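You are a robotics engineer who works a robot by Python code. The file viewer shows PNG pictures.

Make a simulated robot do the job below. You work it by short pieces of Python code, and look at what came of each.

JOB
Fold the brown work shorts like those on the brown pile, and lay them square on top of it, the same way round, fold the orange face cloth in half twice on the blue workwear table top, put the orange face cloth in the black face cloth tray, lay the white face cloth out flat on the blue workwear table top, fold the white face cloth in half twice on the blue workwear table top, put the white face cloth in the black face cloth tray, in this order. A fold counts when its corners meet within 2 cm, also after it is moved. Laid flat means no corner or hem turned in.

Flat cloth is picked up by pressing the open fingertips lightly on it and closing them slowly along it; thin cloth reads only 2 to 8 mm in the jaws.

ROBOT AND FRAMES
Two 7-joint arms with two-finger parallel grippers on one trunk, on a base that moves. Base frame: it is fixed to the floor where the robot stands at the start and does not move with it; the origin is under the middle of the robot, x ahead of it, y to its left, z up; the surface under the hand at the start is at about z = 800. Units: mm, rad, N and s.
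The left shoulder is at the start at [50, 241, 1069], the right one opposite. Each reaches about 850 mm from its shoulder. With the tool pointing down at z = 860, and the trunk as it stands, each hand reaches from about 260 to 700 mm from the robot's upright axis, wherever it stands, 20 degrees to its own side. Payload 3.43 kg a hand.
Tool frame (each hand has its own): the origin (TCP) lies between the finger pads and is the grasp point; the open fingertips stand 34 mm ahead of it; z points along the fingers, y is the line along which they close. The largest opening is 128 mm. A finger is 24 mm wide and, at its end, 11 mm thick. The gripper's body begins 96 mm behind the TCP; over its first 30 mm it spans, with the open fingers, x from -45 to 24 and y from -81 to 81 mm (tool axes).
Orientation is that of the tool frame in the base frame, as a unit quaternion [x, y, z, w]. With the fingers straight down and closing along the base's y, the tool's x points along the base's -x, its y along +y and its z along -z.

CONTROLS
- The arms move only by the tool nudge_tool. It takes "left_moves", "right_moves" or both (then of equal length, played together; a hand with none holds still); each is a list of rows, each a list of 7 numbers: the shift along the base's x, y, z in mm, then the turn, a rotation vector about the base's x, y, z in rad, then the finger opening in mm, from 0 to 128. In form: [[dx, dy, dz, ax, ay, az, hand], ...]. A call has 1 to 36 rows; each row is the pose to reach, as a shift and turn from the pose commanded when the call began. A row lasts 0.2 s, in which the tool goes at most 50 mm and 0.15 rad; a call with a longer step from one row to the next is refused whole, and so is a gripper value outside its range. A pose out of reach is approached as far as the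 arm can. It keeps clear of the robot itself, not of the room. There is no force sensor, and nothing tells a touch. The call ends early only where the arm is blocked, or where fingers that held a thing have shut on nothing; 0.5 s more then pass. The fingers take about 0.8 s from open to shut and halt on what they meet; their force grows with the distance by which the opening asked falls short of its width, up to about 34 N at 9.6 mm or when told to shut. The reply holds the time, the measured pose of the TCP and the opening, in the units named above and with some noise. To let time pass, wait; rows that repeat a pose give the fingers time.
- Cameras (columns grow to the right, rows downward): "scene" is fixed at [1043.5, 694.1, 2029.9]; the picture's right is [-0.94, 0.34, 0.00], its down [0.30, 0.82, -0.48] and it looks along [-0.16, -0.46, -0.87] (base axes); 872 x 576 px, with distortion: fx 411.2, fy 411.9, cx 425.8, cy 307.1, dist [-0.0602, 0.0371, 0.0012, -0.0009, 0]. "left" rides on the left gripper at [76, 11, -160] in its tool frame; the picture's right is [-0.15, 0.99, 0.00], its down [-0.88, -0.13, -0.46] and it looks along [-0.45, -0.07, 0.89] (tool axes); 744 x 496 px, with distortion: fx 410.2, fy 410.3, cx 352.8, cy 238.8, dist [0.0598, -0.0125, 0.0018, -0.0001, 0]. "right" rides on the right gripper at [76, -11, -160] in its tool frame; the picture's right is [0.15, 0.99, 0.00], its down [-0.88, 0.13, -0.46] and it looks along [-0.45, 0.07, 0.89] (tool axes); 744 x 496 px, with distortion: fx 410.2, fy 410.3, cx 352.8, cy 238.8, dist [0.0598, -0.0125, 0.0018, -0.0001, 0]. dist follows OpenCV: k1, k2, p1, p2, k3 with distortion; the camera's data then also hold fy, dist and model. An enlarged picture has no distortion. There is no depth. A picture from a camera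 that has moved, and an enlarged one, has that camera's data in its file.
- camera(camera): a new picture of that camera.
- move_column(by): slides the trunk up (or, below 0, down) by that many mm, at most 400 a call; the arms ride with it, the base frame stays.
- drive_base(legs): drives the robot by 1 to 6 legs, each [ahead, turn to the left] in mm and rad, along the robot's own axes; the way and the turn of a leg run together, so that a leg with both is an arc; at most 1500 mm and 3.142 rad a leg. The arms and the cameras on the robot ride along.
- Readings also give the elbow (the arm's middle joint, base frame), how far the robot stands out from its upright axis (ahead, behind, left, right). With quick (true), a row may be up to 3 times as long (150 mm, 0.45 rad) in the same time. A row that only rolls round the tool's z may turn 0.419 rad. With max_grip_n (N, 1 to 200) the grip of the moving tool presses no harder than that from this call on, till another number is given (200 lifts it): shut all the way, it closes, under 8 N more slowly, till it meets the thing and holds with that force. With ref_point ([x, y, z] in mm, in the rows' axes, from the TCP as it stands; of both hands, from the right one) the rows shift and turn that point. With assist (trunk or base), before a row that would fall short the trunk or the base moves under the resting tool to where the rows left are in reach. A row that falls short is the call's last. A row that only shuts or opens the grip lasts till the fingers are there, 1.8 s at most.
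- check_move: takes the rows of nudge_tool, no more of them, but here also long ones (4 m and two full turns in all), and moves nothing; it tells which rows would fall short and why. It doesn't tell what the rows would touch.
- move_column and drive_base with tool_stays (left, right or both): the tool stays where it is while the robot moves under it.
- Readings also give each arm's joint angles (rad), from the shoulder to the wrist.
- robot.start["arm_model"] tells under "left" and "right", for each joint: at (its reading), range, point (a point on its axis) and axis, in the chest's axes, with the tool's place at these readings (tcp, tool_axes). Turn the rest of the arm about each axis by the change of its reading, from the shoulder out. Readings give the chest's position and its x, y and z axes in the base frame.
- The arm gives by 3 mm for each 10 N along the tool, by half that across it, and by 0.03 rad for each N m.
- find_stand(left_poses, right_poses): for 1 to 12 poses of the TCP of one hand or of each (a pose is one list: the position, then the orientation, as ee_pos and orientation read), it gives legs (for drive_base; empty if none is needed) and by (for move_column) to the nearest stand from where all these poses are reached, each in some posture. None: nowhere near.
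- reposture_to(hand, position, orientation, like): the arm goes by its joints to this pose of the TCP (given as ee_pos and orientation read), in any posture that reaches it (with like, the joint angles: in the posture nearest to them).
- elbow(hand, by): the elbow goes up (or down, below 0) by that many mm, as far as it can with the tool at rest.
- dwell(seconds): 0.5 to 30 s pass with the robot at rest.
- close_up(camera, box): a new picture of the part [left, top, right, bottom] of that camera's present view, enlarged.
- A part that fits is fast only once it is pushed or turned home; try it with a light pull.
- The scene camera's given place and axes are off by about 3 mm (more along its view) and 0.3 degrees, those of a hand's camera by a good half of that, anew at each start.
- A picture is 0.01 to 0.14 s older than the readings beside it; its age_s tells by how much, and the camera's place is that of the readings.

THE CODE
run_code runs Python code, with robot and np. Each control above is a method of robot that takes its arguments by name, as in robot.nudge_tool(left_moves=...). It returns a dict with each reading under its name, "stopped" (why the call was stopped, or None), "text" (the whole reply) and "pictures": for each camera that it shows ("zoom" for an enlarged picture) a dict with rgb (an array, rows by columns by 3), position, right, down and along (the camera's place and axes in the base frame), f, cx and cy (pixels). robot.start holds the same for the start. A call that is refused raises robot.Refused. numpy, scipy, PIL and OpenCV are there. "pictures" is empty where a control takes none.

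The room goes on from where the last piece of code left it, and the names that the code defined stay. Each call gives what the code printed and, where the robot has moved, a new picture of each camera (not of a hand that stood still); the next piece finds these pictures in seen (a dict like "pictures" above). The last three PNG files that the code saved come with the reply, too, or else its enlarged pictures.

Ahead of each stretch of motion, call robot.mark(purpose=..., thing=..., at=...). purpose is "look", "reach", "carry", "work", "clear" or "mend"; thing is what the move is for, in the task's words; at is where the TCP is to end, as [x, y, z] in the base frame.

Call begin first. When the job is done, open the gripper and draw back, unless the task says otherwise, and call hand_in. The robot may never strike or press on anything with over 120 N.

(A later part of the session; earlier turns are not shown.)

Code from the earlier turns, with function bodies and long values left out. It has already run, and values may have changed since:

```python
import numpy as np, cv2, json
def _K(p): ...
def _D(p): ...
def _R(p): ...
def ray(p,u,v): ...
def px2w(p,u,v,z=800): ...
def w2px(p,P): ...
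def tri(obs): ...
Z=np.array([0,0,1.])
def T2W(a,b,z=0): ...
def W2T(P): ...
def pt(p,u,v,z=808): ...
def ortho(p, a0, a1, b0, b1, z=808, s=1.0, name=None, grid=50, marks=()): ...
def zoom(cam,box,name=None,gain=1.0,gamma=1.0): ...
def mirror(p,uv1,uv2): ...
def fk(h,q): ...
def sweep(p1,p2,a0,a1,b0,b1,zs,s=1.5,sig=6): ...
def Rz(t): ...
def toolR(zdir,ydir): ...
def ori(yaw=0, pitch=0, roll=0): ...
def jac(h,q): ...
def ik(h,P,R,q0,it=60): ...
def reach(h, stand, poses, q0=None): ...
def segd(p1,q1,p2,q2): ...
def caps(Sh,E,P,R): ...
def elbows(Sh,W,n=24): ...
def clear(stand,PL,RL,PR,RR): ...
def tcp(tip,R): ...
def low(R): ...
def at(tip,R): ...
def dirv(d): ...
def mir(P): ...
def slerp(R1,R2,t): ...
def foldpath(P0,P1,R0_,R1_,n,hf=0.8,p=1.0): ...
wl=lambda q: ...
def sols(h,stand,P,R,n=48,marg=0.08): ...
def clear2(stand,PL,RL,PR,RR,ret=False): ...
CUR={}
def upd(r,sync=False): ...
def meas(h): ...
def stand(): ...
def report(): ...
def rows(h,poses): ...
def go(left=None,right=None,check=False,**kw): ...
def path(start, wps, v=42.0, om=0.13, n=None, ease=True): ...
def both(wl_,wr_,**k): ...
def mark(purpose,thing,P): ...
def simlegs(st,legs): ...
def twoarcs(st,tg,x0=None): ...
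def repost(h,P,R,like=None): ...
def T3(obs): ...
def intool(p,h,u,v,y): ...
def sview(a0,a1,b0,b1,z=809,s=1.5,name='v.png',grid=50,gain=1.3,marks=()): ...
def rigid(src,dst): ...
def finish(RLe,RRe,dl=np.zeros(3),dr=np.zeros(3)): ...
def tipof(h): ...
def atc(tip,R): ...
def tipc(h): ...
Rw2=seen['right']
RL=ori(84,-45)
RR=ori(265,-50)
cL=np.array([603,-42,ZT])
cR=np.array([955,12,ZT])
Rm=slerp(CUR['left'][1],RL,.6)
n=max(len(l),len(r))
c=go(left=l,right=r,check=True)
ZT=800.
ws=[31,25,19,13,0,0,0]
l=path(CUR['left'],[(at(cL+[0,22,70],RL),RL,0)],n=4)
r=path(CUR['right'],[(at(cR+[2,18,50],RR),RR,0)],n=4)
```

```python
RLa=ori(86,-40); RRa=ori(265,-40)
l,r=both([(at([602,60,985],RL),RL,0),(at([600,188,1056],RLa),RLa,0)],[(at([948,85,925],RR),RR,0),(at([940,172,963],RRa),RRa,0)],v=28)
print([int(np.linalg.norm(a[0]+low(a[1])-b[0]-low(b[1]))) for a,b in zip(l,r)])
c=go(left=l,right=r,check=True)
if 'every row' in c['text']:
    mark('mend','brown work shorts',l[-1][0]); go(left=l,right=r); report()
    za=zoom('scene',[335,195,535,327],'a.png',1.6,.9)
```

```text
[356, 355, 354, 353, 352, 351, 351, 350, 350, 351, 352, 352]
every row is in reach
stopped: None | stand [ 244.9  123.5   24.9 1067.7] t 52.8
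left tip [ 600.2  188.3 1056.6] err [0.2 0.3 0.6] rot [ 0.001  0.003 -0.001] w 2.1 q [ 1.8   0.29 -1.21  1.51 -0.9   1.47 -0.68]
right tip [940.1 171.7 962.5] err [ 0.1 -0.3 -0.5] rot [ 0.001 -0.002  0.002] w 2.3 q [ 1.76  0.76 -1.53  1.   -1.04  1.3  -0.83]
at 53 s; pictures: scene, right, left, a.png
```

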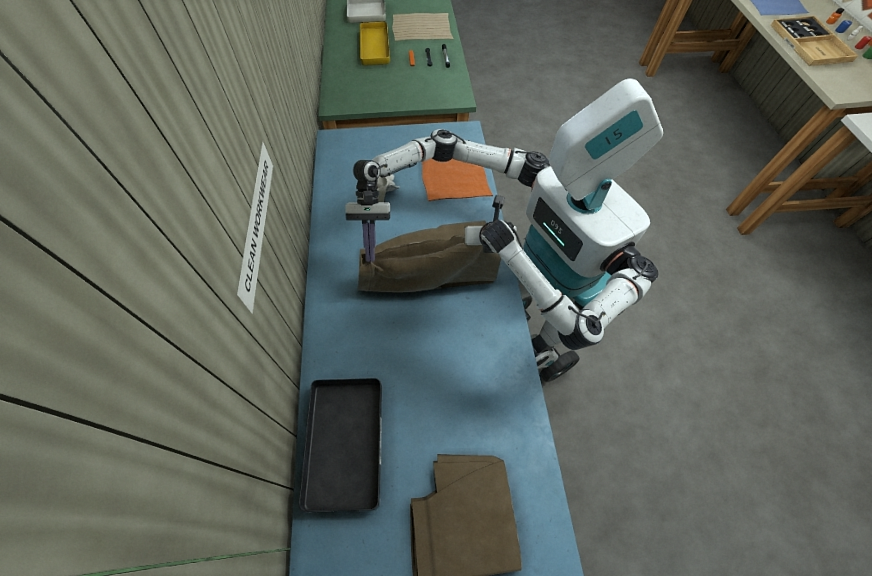

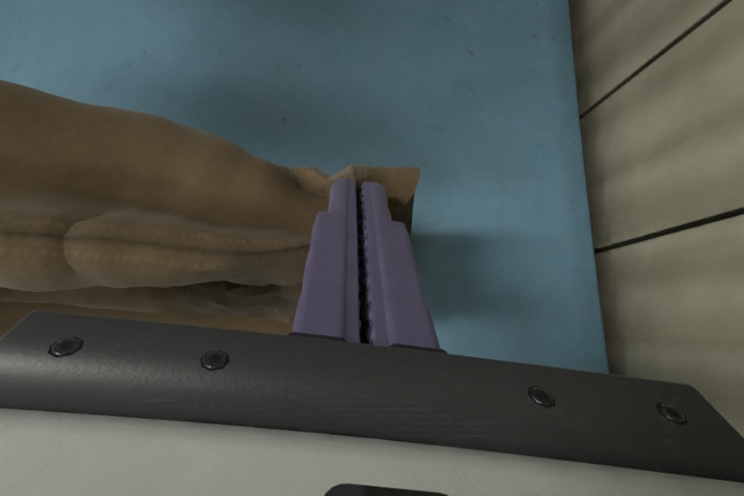

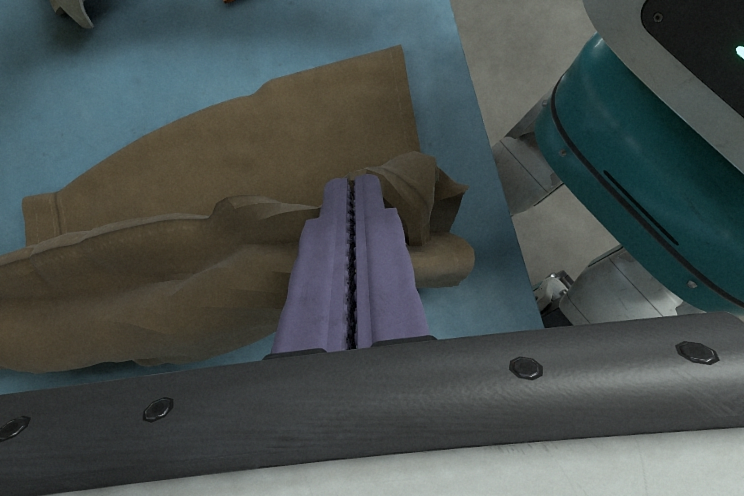

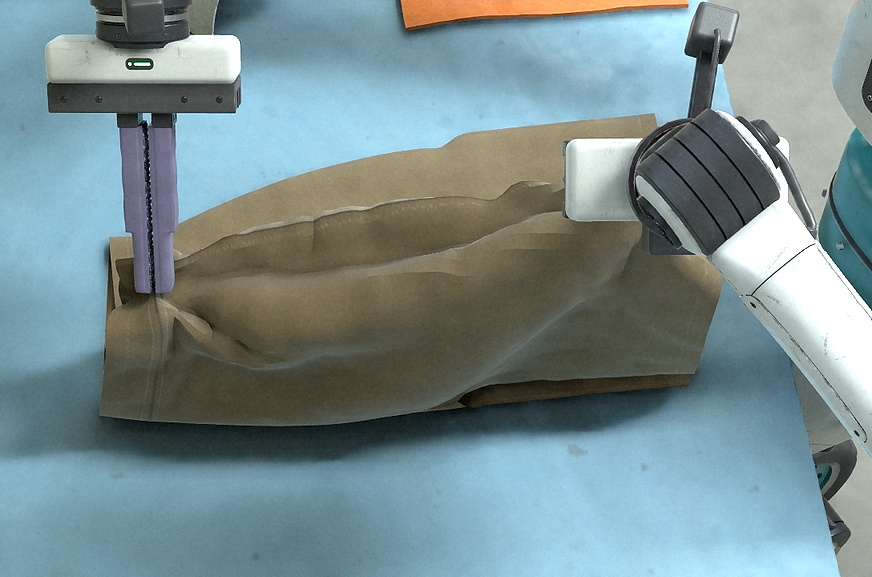

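```python
print(pt(za,695,372,810),pt(za,690,386,804),pt(za,462,400,808),pt(za,100,415,820))
l,r=both([(at([600,215,1078],RLa),RLa,0)],[(at([938,185,972],RRa),RRa,0)],v=14)
go(left=l,right=r); report()
za=zoom('scene',[335,195,535,327],'a.png',1.6,.9)
```

```text
[518.6 178.3 810. ] [523.4 187.6 804. ] [710.2 187.7 808. ] [1000.1  184.7  820. ]
stopped: None | stand [ 244.9  123.5   24.9 1067.7] t 56.4
left tip [ 599.9  215.1 1077.8] err [-0.1  0.1 -0.2] rot [ 0.001  0.003 -0.001] w 2.1 q [ 1.82  0.32 -1.18  1.46 -0.86  1.55 -0.71]
right tip [937.6 185.  971.9] err [-0.4 -0.  -0.1] rot [ 0.003 -0.001  0.004] w 2.3 q [ 1.77  0.73 -1.52  0.99 -1.05  1.3  -0.8 ]
at 57 s; pictures: scene, right, left, a.png
```

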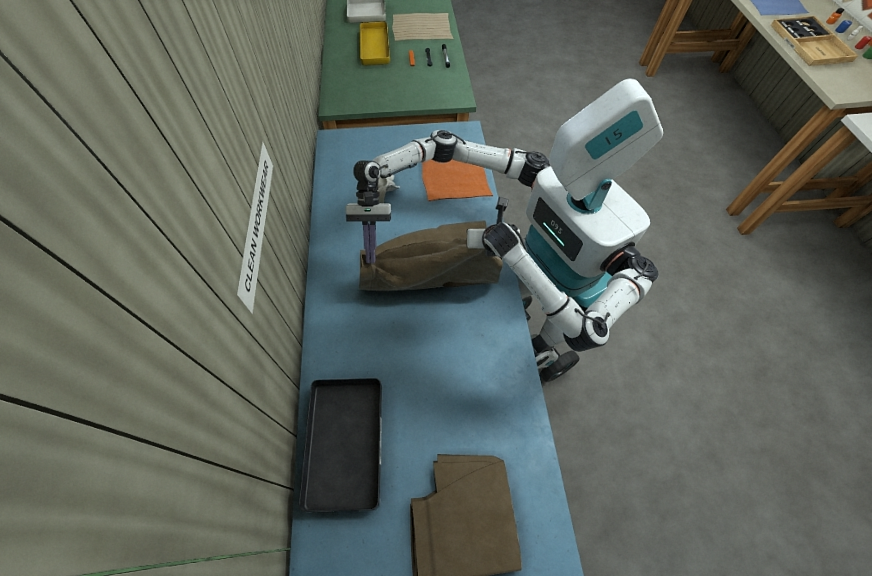

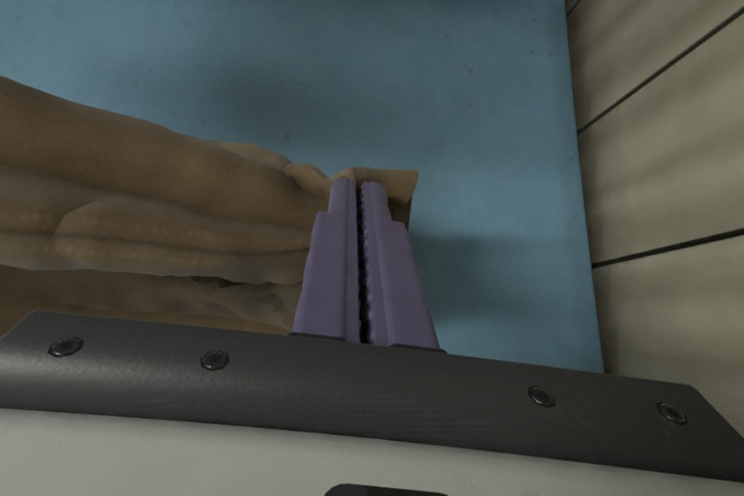

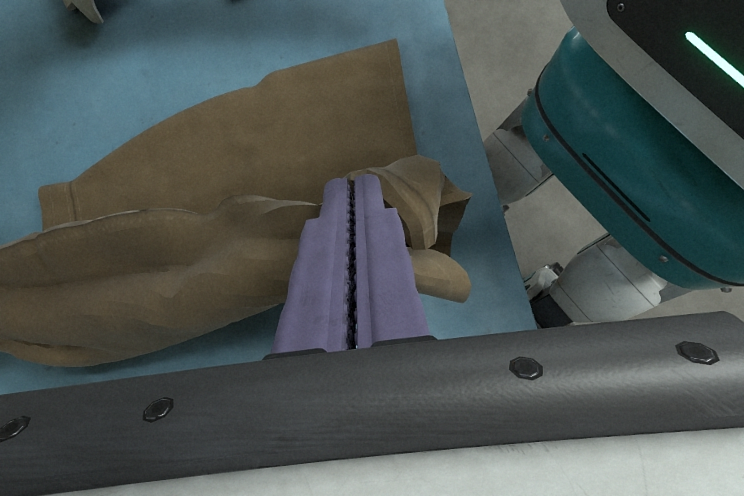

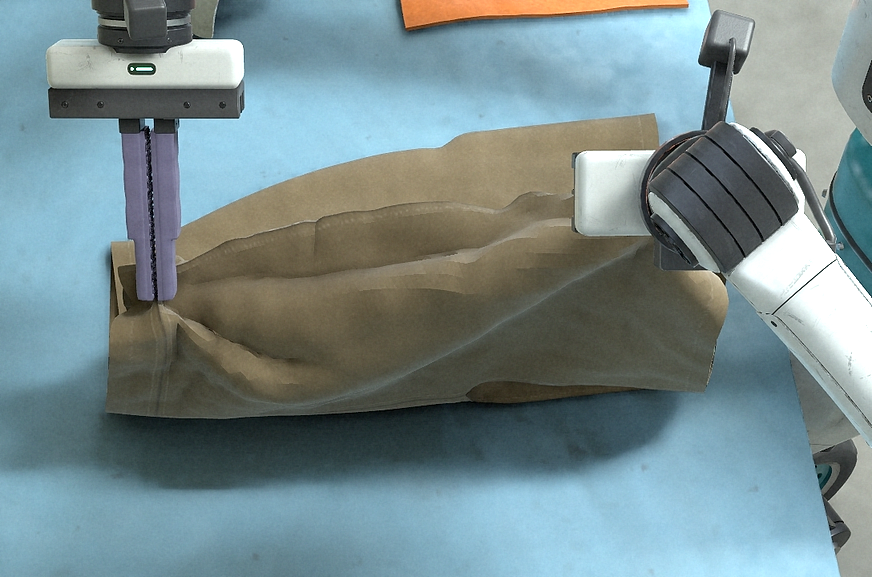

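```python
RLe=ori(84,-45); RRe=ori(265,-52)
def arc(c,r,deg): return np.array([c[0],c[1]-r*np.sin(np.radians(deg)),c[2]+r*np.cos(np.radians(deg))])
wl_=[];wr_=[]
for d,rl,rr in [(-2,250,160),(15,240,153),(35,232,147),(55,232,146),(72,237,148),(84,242,151)]:
    t=(d+2)/90; Ra_=slerp(RLa,RLe,t); Rb_=slerp(RRa,RRe,t)
    wl_.append((at(arc([599,192,803],rl,d),Ra_),Ra_,0)); wr_.append((at(arc([940,196,806],rr,max(d,5)),Rb_),Rb_,0))
l,r=both(wl_,wr_,v=26)
print([int(np.linalg.norm(a[0]+low(a[1])-b[0]-low(b[1]))) for a,b in zip(l,r)])
c=go(left=l,right=r,check=True)
if 'every row' in c['text']:
    mark('mend','brown work shorts',l[-1][0]); go(left=l,right=r); report()
    v1=sview(450,1080,-200,300,s=1.8,z=812)
```

```text
[355, 353, 352, 352, 352, 352, 352, 351, 351, 351, 352, 352, 352, 353, 353, 353, 353]
every row is in reach
stopped: None | stand [ 244.9  123.5   24.9 1067.3] t 61.8
left tip [598.8 -49.1 828.2] err [-0.2 -0.4 -0.1] rot [ 0.006 -0.     0.005] w 2.1 q [ 1.47 -0.22 -1.6   1.42 -1.26  0.87 -0.61]
right tip [939.6  45.9 821.9] err [-0.4  0.1  0.1] rot [-0.001 -0.002 -0.001] w 2.3 q [ 1.34  1.11 -1.44  1.09 -0.75  1.11 -1.34]
at 62 s; pictures: scene, right, left, v.png
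```

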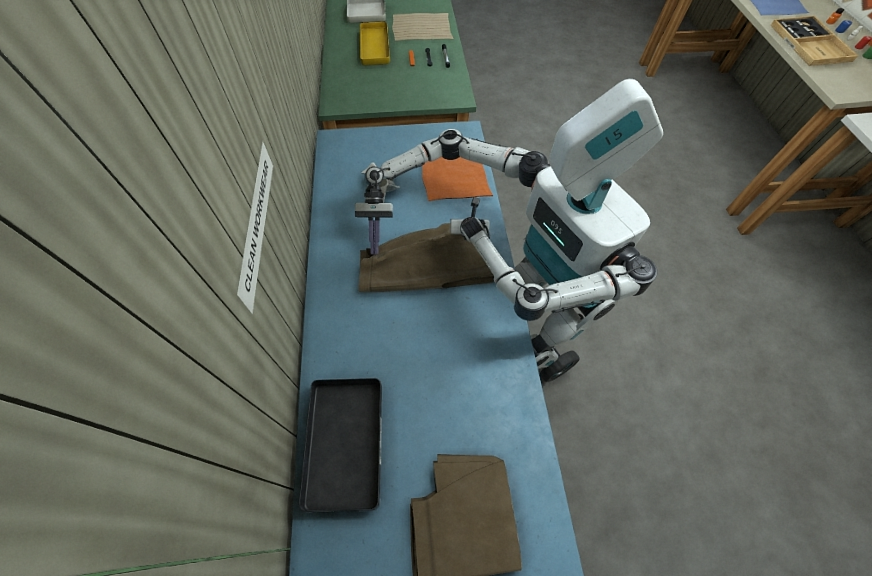

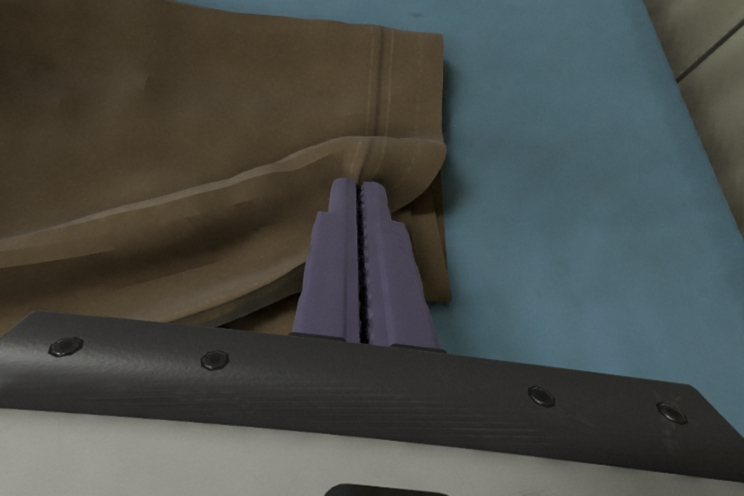

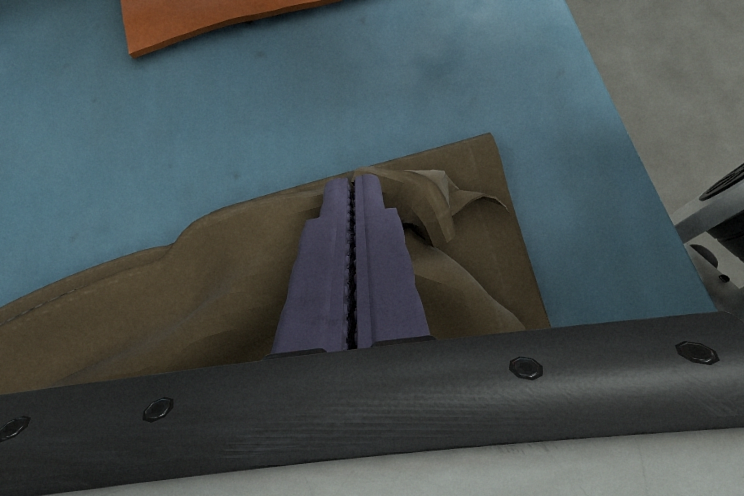

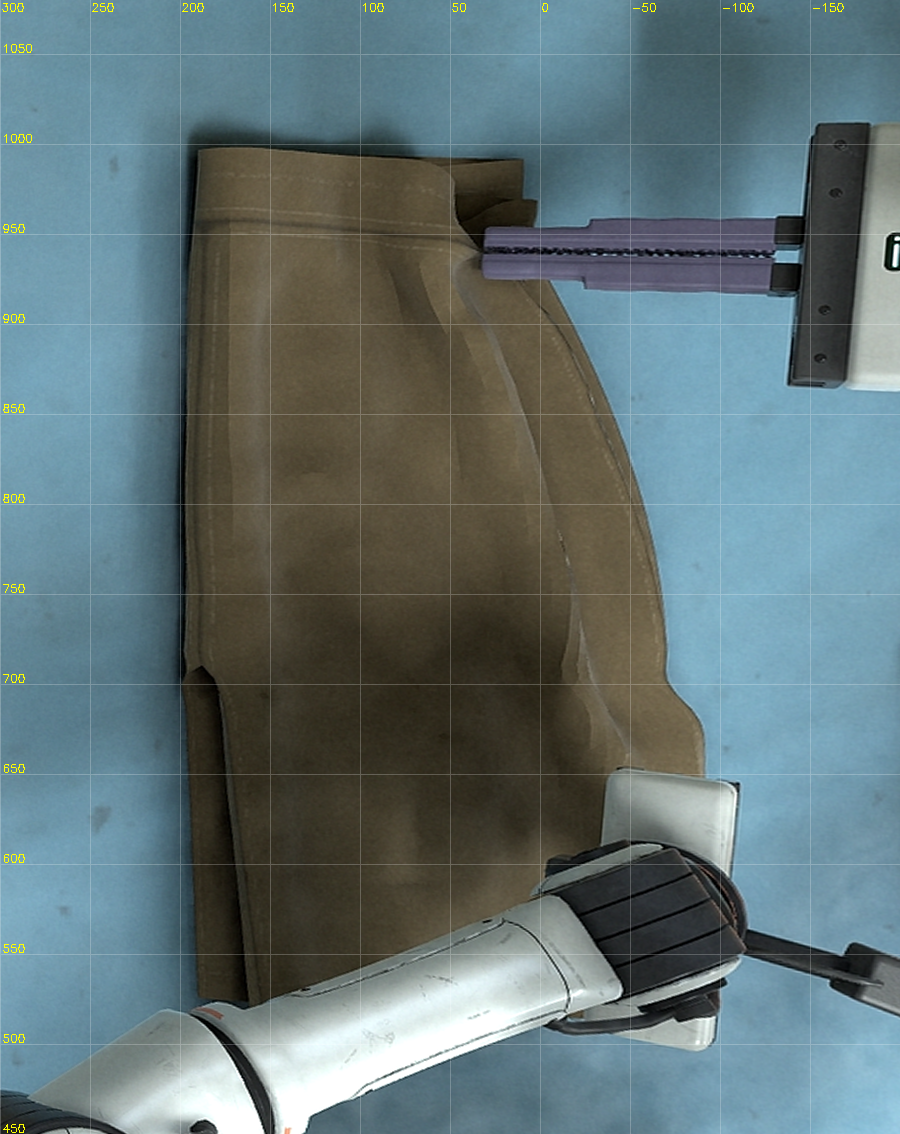

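```python
zl=zoom('left',[330,110,570,330],'a.png',1.9,.9)
zb=zoom('scene',[420,245,510,305],'b.png',1.9,.9)
za=zoom('scene',[345,225,425,300],'c.png',1.6,.9)
```

```text
at 62 s; pictures: a.png, b.png, c.png
```

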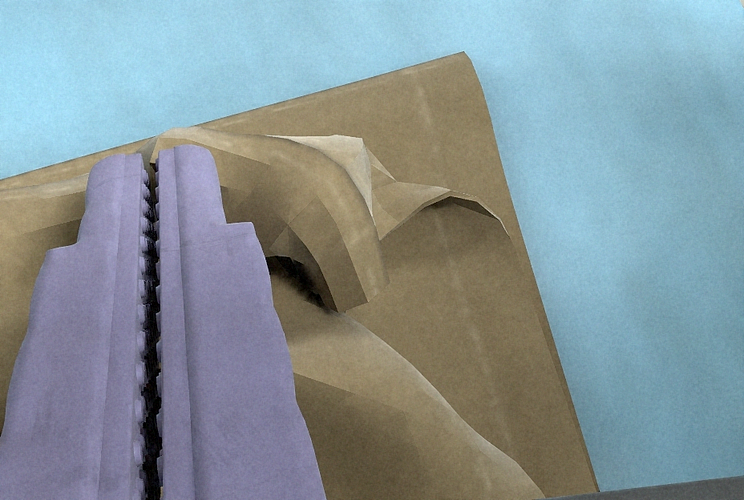

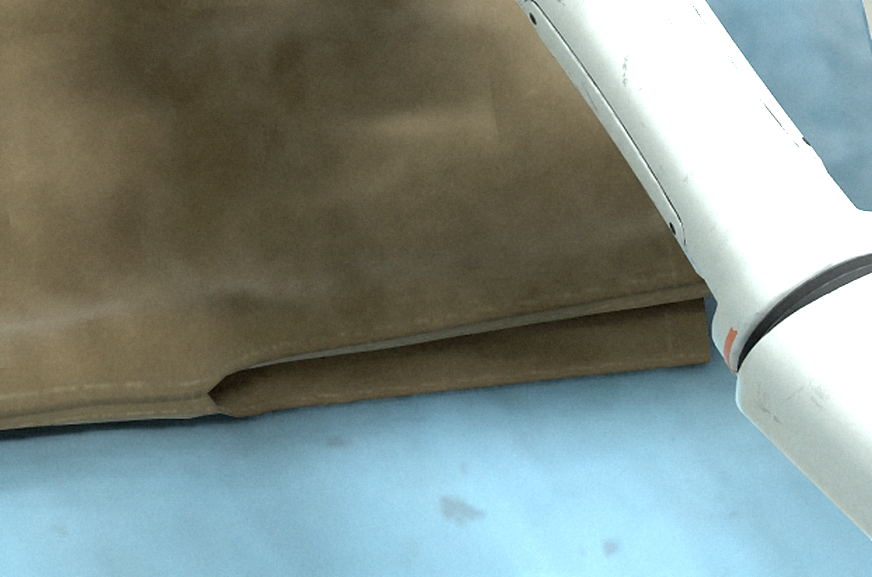

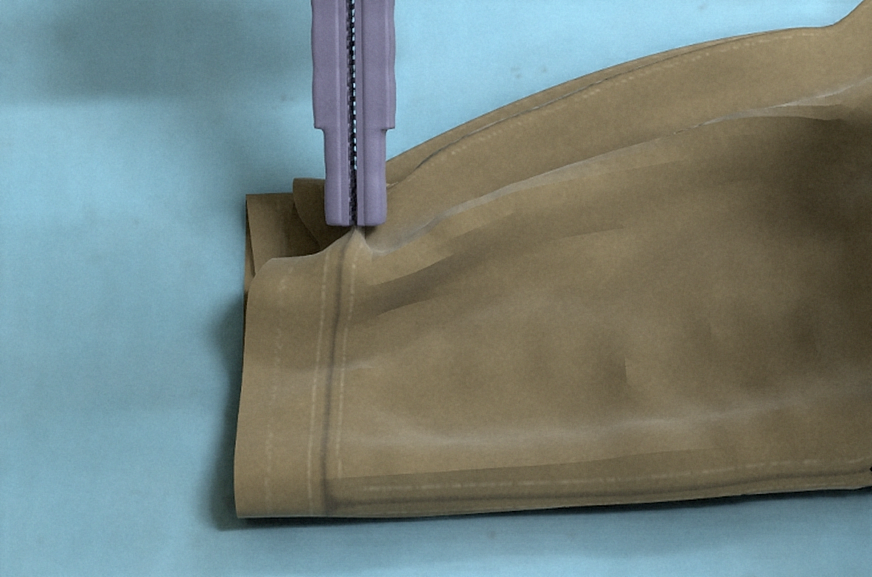

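```python
wl_=[(at([600,70,985],RLe),RLe,0),(at([600,228,1068],RLa),RLa,0)]; wr_=[(at([940,100,920],RRe),RRe,0),(at([938,192,962],RRa),RRa,0)]
l,r=both(wl_,wr_,v=36)
wl_=[];wr_=[]
for d,rl,rr in [(-3,232,148),(15,218,142),(35,212,138),(55,212,137),(72,214,138),(86,218,141)]:
    t=(d+3)/90; Ra_=slerp(RLa,RLe,t); Rb_=slerp(RRa,RRe,t)
    wl_.append((at(arc([598,192,803],rl,d),Ra_),Ra_,0)); wr_.append((at(arc([940,196,806],rr,max(d,4)),Rb_),Rb_,0))
l2=path(l[-1],wl_,v=28); r2=path(r[-1],wr_,n=len(l2))
l+=l2;r+=r2; print(len(l),len(r),[int(np.linalg.norm(a[0]+low(a[1])-b[0]-low(b[1]))) for a,b in zip(l,r)])
c=go(left=l,right=r,check=True)
if 'every row' in c['text']:
    mark('mend','brown work shorts',l[-1][0]); go(left=l,right=r); report()
    v1=sview(450,1080,-200,300,s=1.8,z=812)
```

```text
28 28 [352, 350, 348, 347, 347, 347, 347, 348, 349, 351, 353, 356, 356, 354, 352, 351, 351, 351, 350, 350, 350, 350, 350, 350, 350, 351, 351, 351]
every row is in reach
stopped: None | stand [ 244.9  123.5   24.9 1067.4] t 67.8
left tip [598.1 -25.  818.6] err [0.1 0.4 0.4] rot [0.006 0.003 0.007] w 2.1 q [ 1.45 -0.15 -1.61  1.47 -1.25  0.87 -0.64]
right tip [940.5  55.3 816. ] err [ 0.5 -0.1  0.1] rot [-0.003 -0.003  0.   ] w 2.3 q [ 1.34  1.09 -1.46  1.08 -0.74  1.09 -1.35]
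at 68 s; pictures: scene, right, left, v.png
```

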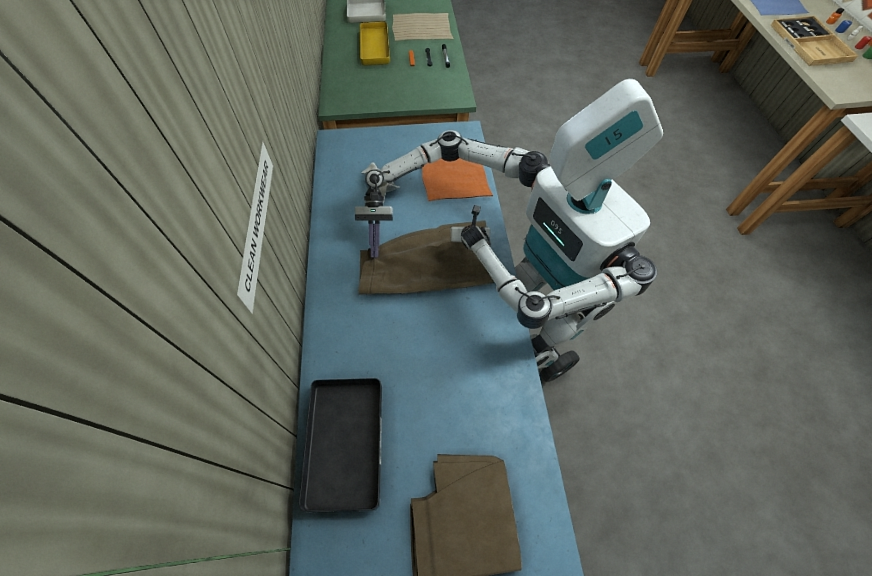

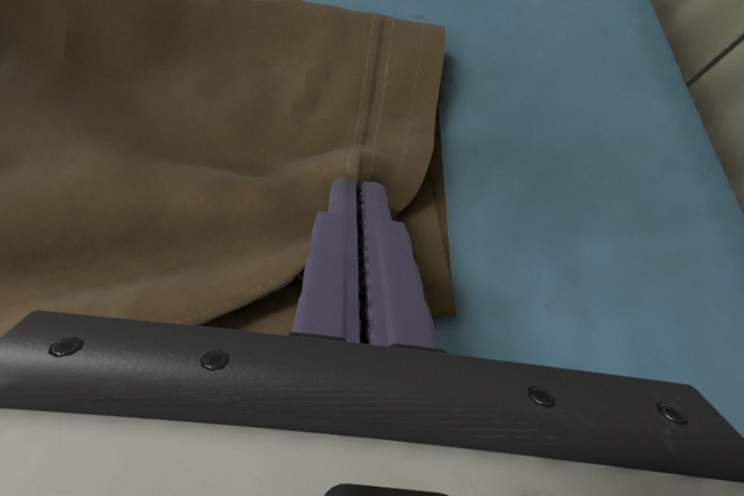

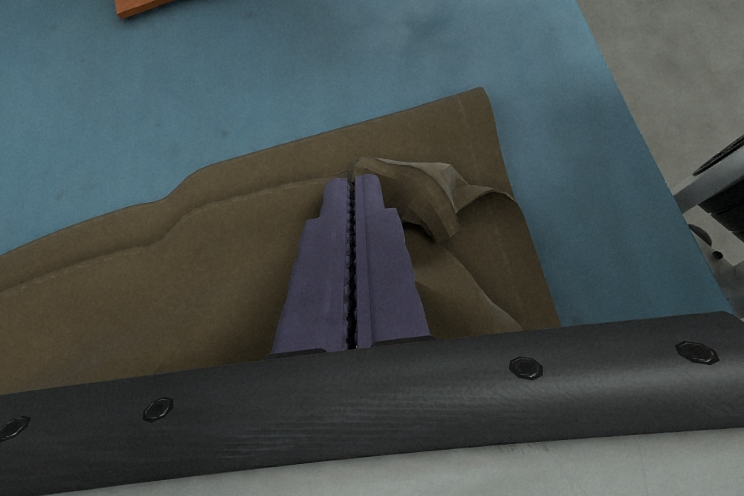

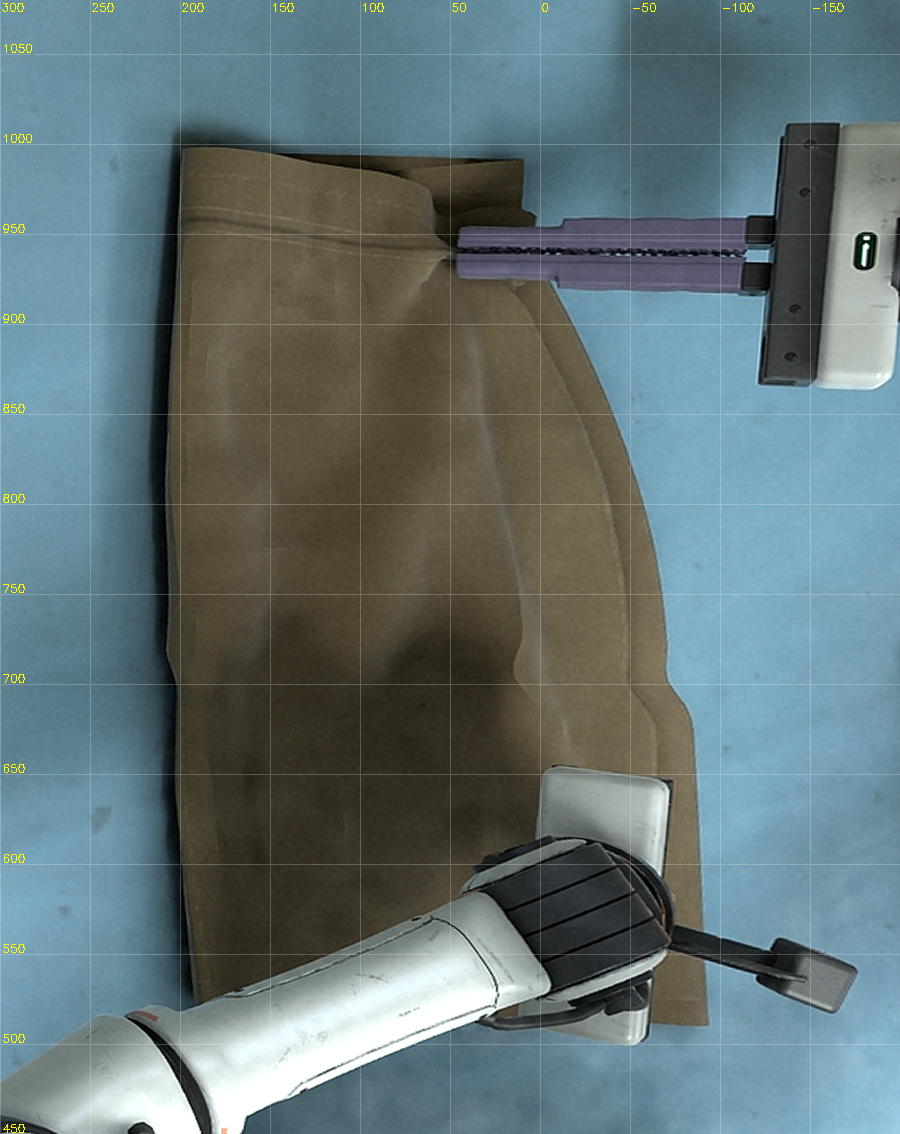

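```python
pl_=np.array([598,-37,807.5]); pr_=np.array([940,46,807.5])
l=[(at([598,-31,816],RLe),RLe,0),(at(pl_+Z*3,RLe),RLe,0),(at(pl_,RLe),RLe,0)]; r=[(at([940,50,814],RRe),RRe,0),(at(pr_+Z*3,RRe),RRe,0),(at(pr_,RRe),RRe,0)]
for w in (14,22,30,38,38):
    l.append((at(pl_+[-w*.5,0,-.7],RLe),RLe,w)); r.append((at(pr_+[w*.5,0,-.7],RRe),RRe,w))
mark('mend','brown work shorts',l[-1][0])
go(left=l,right=r); report()
v1=sview(450,1080,-200,300,s=1.8,z=812)
```

```text
stopped: None | stand [ 244.9  123.5   24.9 1067.3] t 70.0
left tip [578.9 -36.9 806.7] err [-0.1  0.1 -0.1] rot [-0.     0.005  0.006] w 38.0 q [ 1.44 -0.16 -1.65  1.53 -1.3   0.81 -0.57]
right tip [958.6  46.  807.2] err [-0.4  0.   0.4] rot [ 0.001 -0.001 -0.001] w 38.4 q [ 1.32  1.03 -1.44  0.93 -0.71  1.15 -1.43]
at 70 s; pictures: scene, right, left, v.png
```

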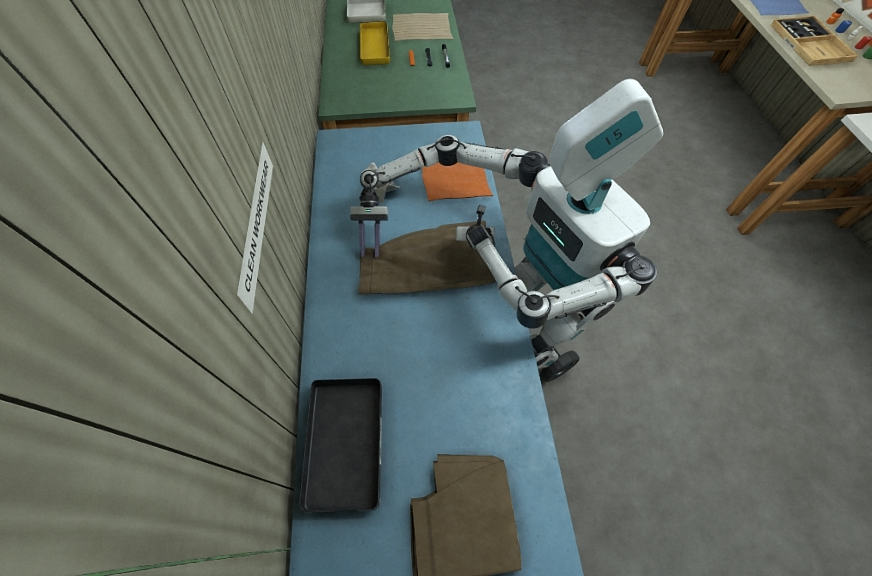

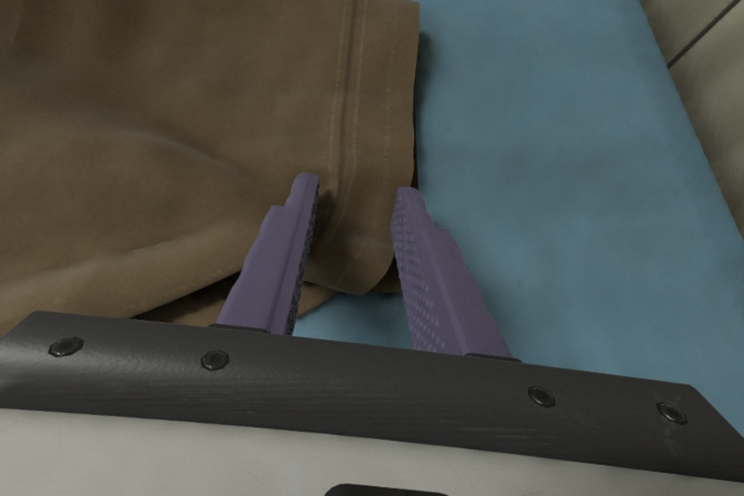

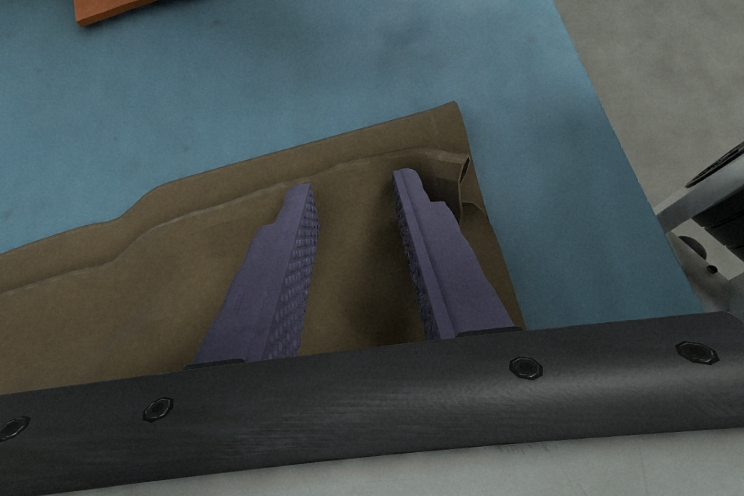

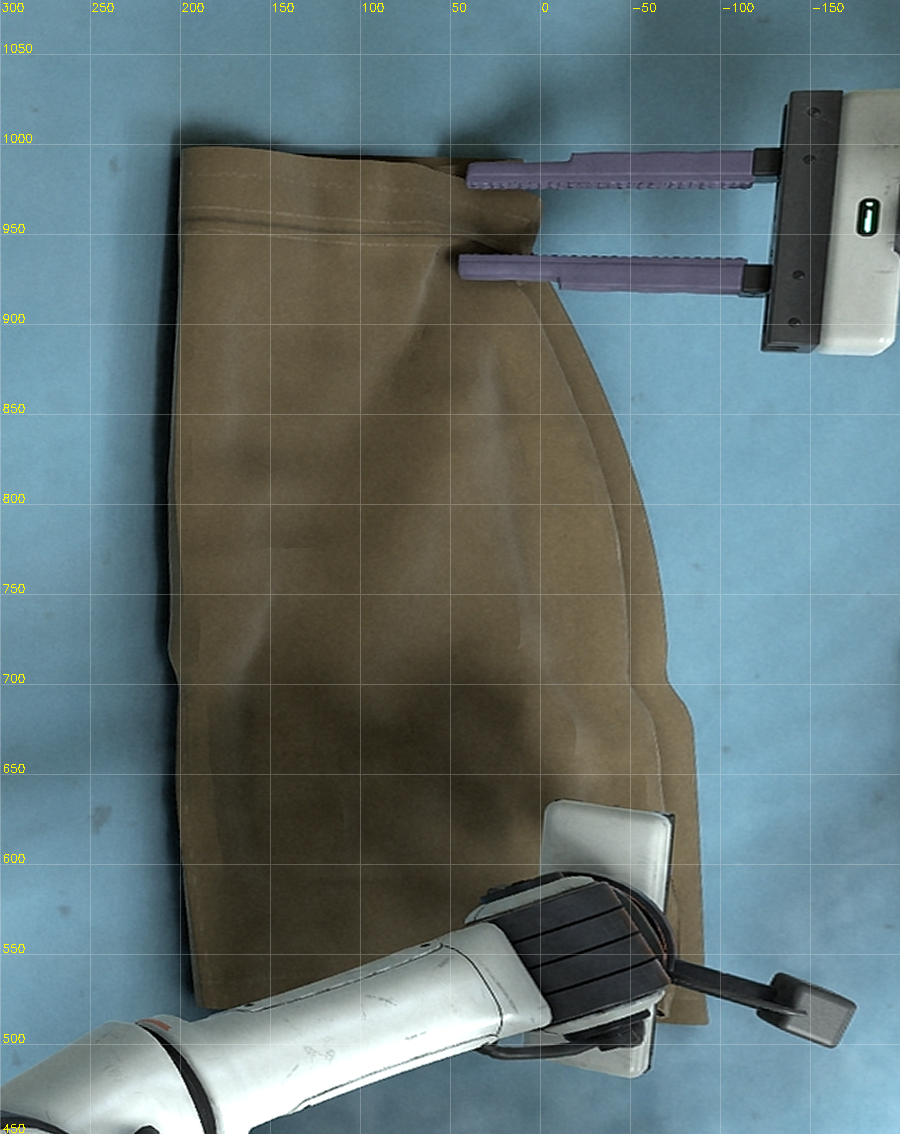

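```python
t0_=np.array([579,-37,806.2])
l=[(at(t0_+[-i*.8,-i*3.8,0],RLe),RLe,38) for i in range(0,6)]
r=path(CUR['right'],[(at([955,36,850],RRe),RRe,38),(at([880,-10,870],RRe),RRe,38)],n=6)
c=go(left=l,right=r,check=True)
if 'every row' in c['text']:
    mark('mend','brown work shorts',l[-1][0]); go(left=l,right=r); report()
    v1=sview(450,1080,-200,300,s=1.8,z=812)
```

```text
every row is in reach
stopped: None | stand [ 244.9  123.6   24.9 1067.3] t 71.7
left tip [575.6 -55.5 806.2] err [ 0.6  0.5 -0. ] rot [0.001 0.003 0.008] w 38.0 q [ 1.44 -0.22 -1.66  1.5  -1.31  0.79 -0.55]
right tip [879.9 -10.  869.6] err [-0.1  0.  -0.4] rot [ 0.    -0.003 -0.002] w 38.4 q [ 1.37  1.4  -1.4   1.4  -0.75  1.14 -1.26]
at 72 s; pictures: scene, right, left, v.png
```

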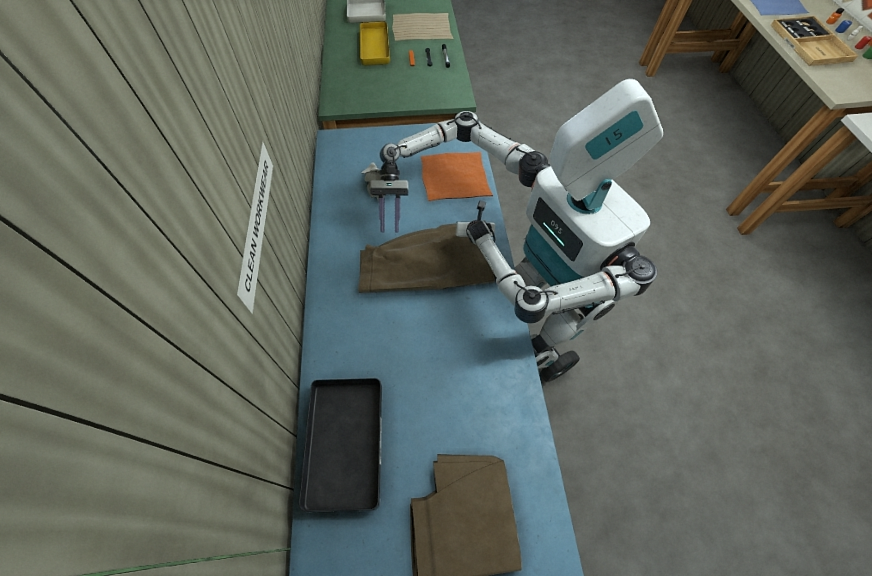

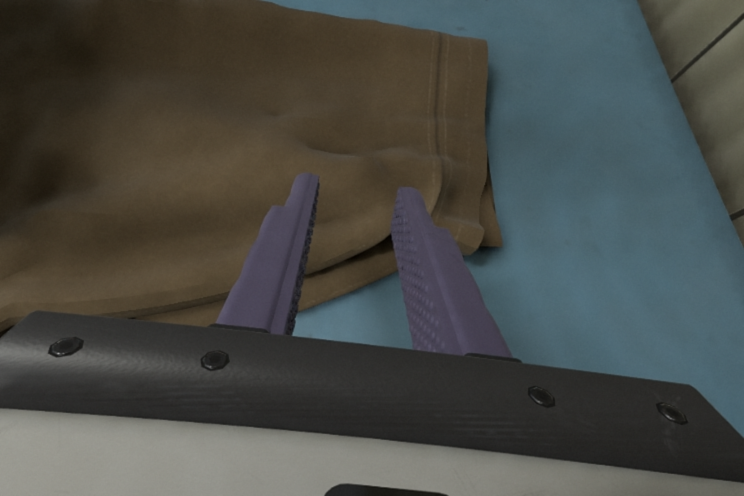

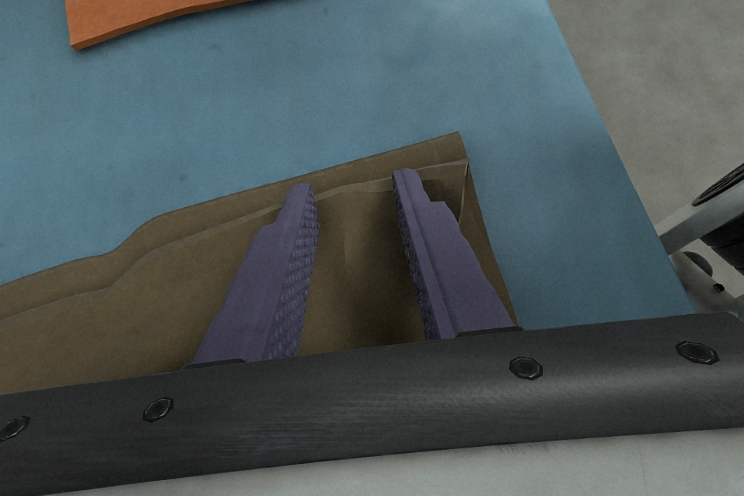

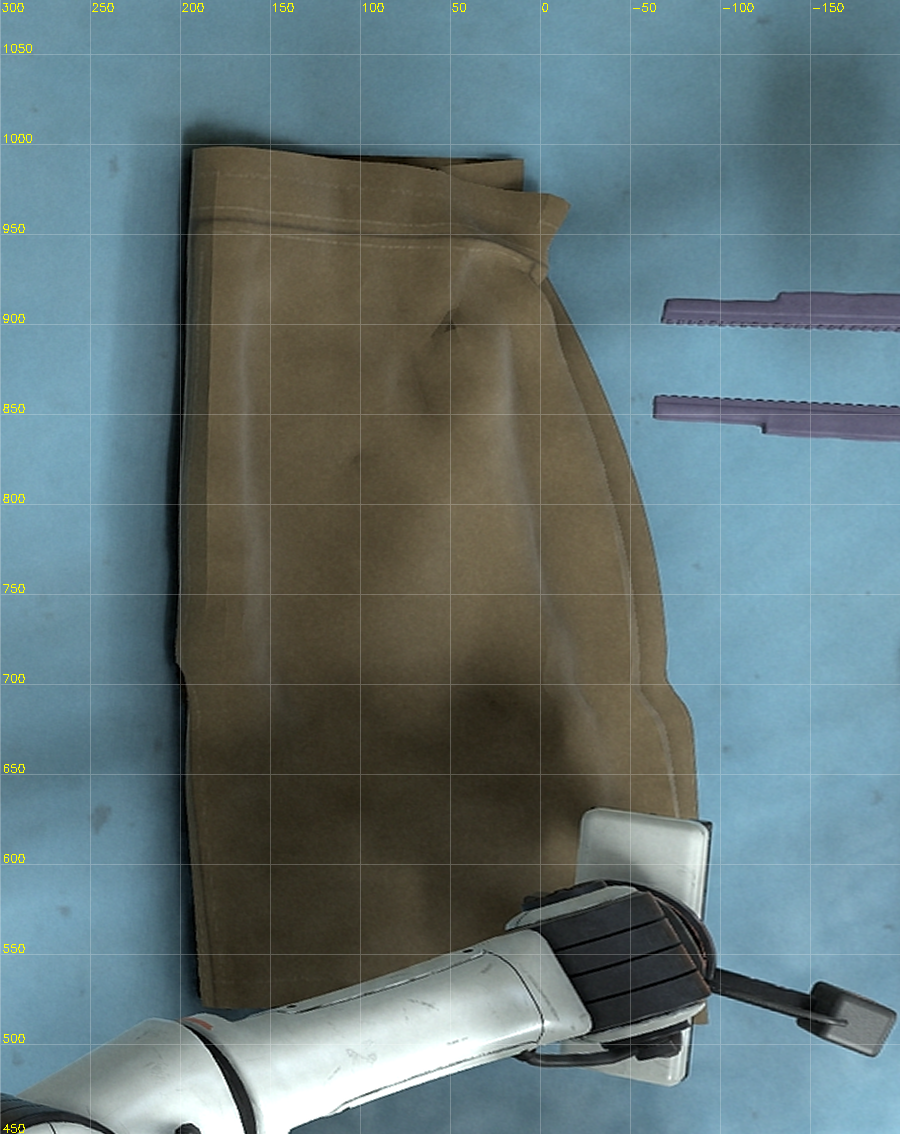

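```python
t0_=tipof('left')
l=[(at(t0_+[-i*.3,-i*3.5,0],RLe),RLe,38) for i in (1,2,3)]
Rl3=ori(150,-20,0)
l+=path(l[-1],[(at(t0_+[0,-8,50],RLe),RLe,38),(atc([700,215,900],ori(180,0)),ori(180,0),60)],v=42)
c=go(left=l,check=True)
if 'every row' in c['text']:
    mark('reach','brown work shorts',l[-1][0]); go(left=l); report()
    v1=sview(450,1080,-200,300,s=1.8,z=812)
    zr=zoom('right',[380,130,560,280],'b.png',2.2,.9)
    za=zoom('scene',[345,225,425,300],'c.png',1.6,.9)
```

```text
every row is in reach
stopped: None | stand [ 244.9  123.5   24.9 1067.3] t 76.6
left tip [700.  214.9 900.1] err [ 0.  -0.1  0.1] rot [0.004 0.003 0.003] w 60.1 q [ 1.99 -0.19 -1.83  1.08 -1.05  1.49  0.76]
right tip [879.8  -9.9 869.9] err [-0.2  0.1 -0.1] rot [ 0.001 -0.001 -0.001] w 38.4 q [ 1.37  1.4  -1.4   1.4  -0.75  1.14 -1.26]
at 77 s; pictures: scene, left, v.png, b.png, c.png
```

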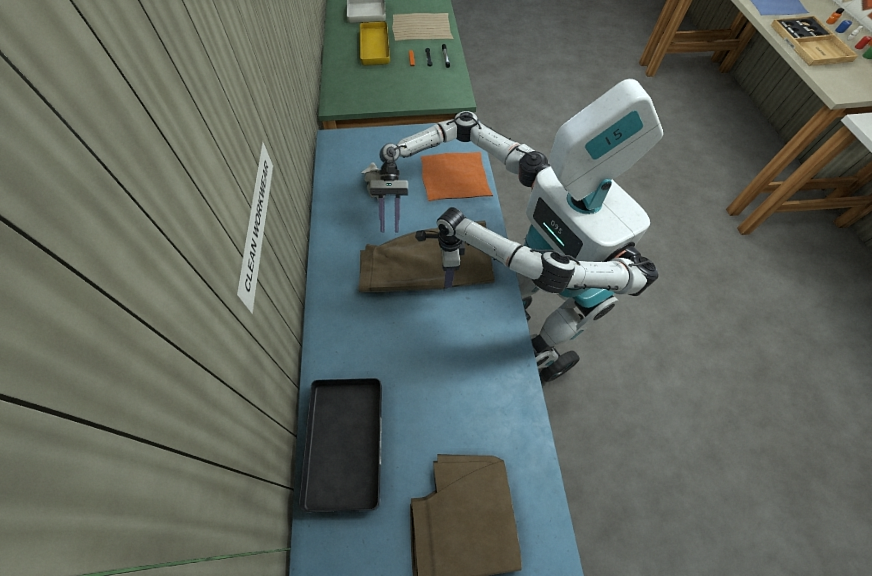

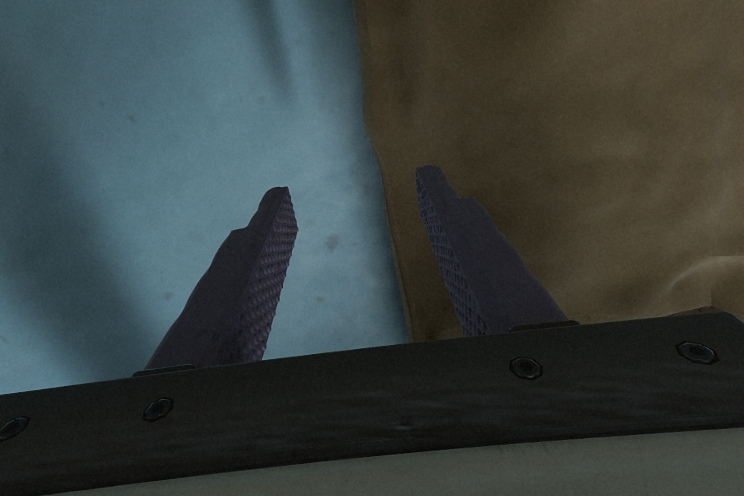

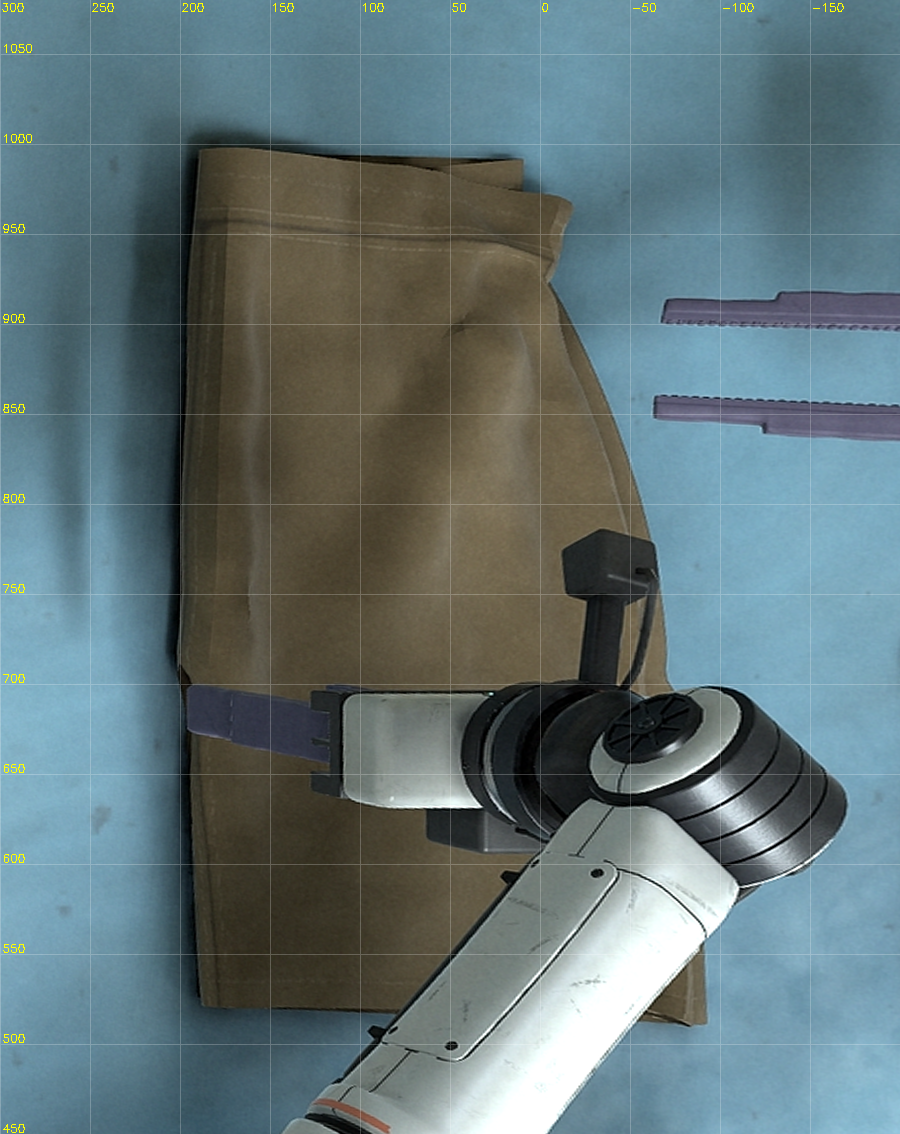

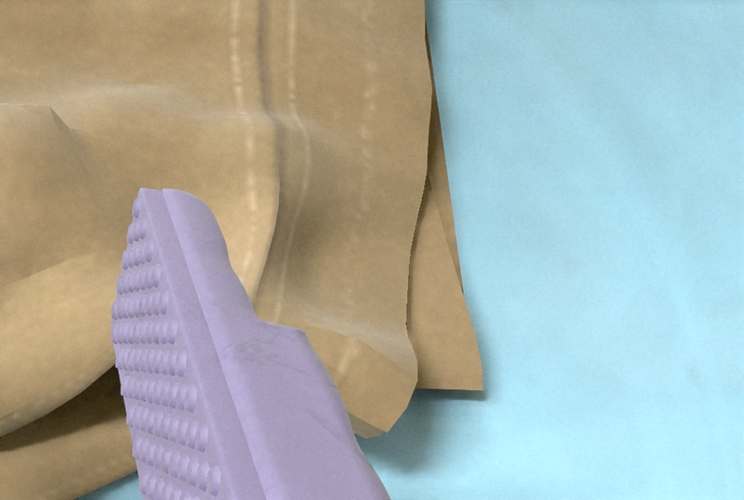

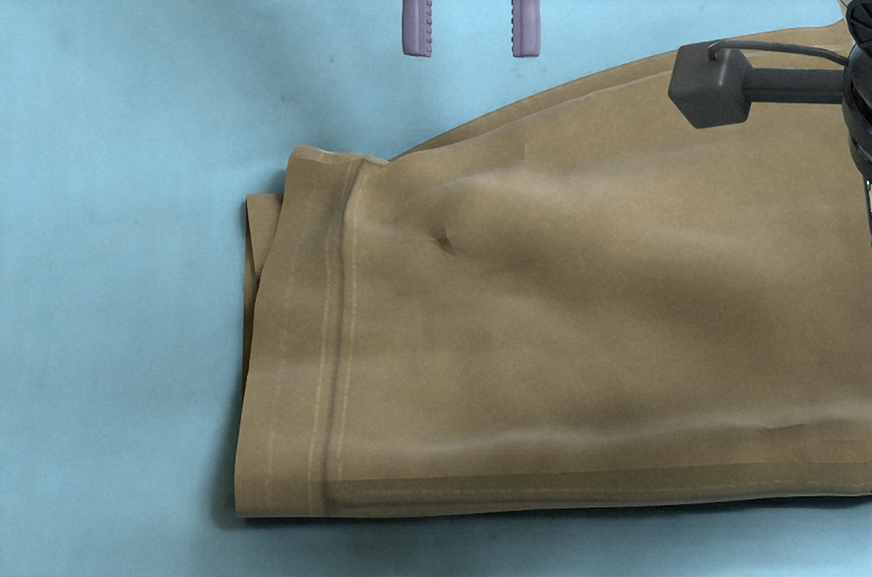

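```python
print('top corner',T3([(zr,385,432),(za,297,147)]),'lower',T3([(zr,484,391),(za,247,195)]))
c0=np.array([934,21,805.6])
r=path(CUR['right'],[(at(c0+[-3,-3,45],RRe),RRe,32),(at(c0+Z*12,RRe),RRe,32)],v=28)+[(at(c0+Z*4,RRe),RRe,32),(at(c0,RRe),RRe,32),(at(c0,RRe),RRe,32)]
for w in (38,44,50,55,55): r.append((at(c0+[(w-32)/2,(w-32)*.15,0],RRe),RRe,w))
mark('mend','brown work shorts',r[-1][0]); go(right=r); report()
v1=sview(450,1080,-200,300,s=1.8,z=812)
```

```text
top corner (array([965. ,  -8.5, 822.6]), array([0.3, 0.3])) lower (array([992. ,   7.4, 809.7]), array([1.1, 1.1]))
stopped: None | stand [ 244.9  123.5   24.9 1068.3] t 79.3
left tip [699.9 215.  900.4] err [-0.1 -0.   0.4] rot [0.004 0.003 0.001] w 60.1 q [ 1.99 -0.19 -1.83  1.08 -1.05  1.49  0.76]
right tip [944.8  24.  806.2] err [-0.7 -0.5  0.6] rot [ 0.004  0.003 -0.004] w 54.8 q [ 1.31  1.11 -1.46  1.   -0.69  1.15 -1.44]
at 79 s; pictures: scene, right, v.png
```

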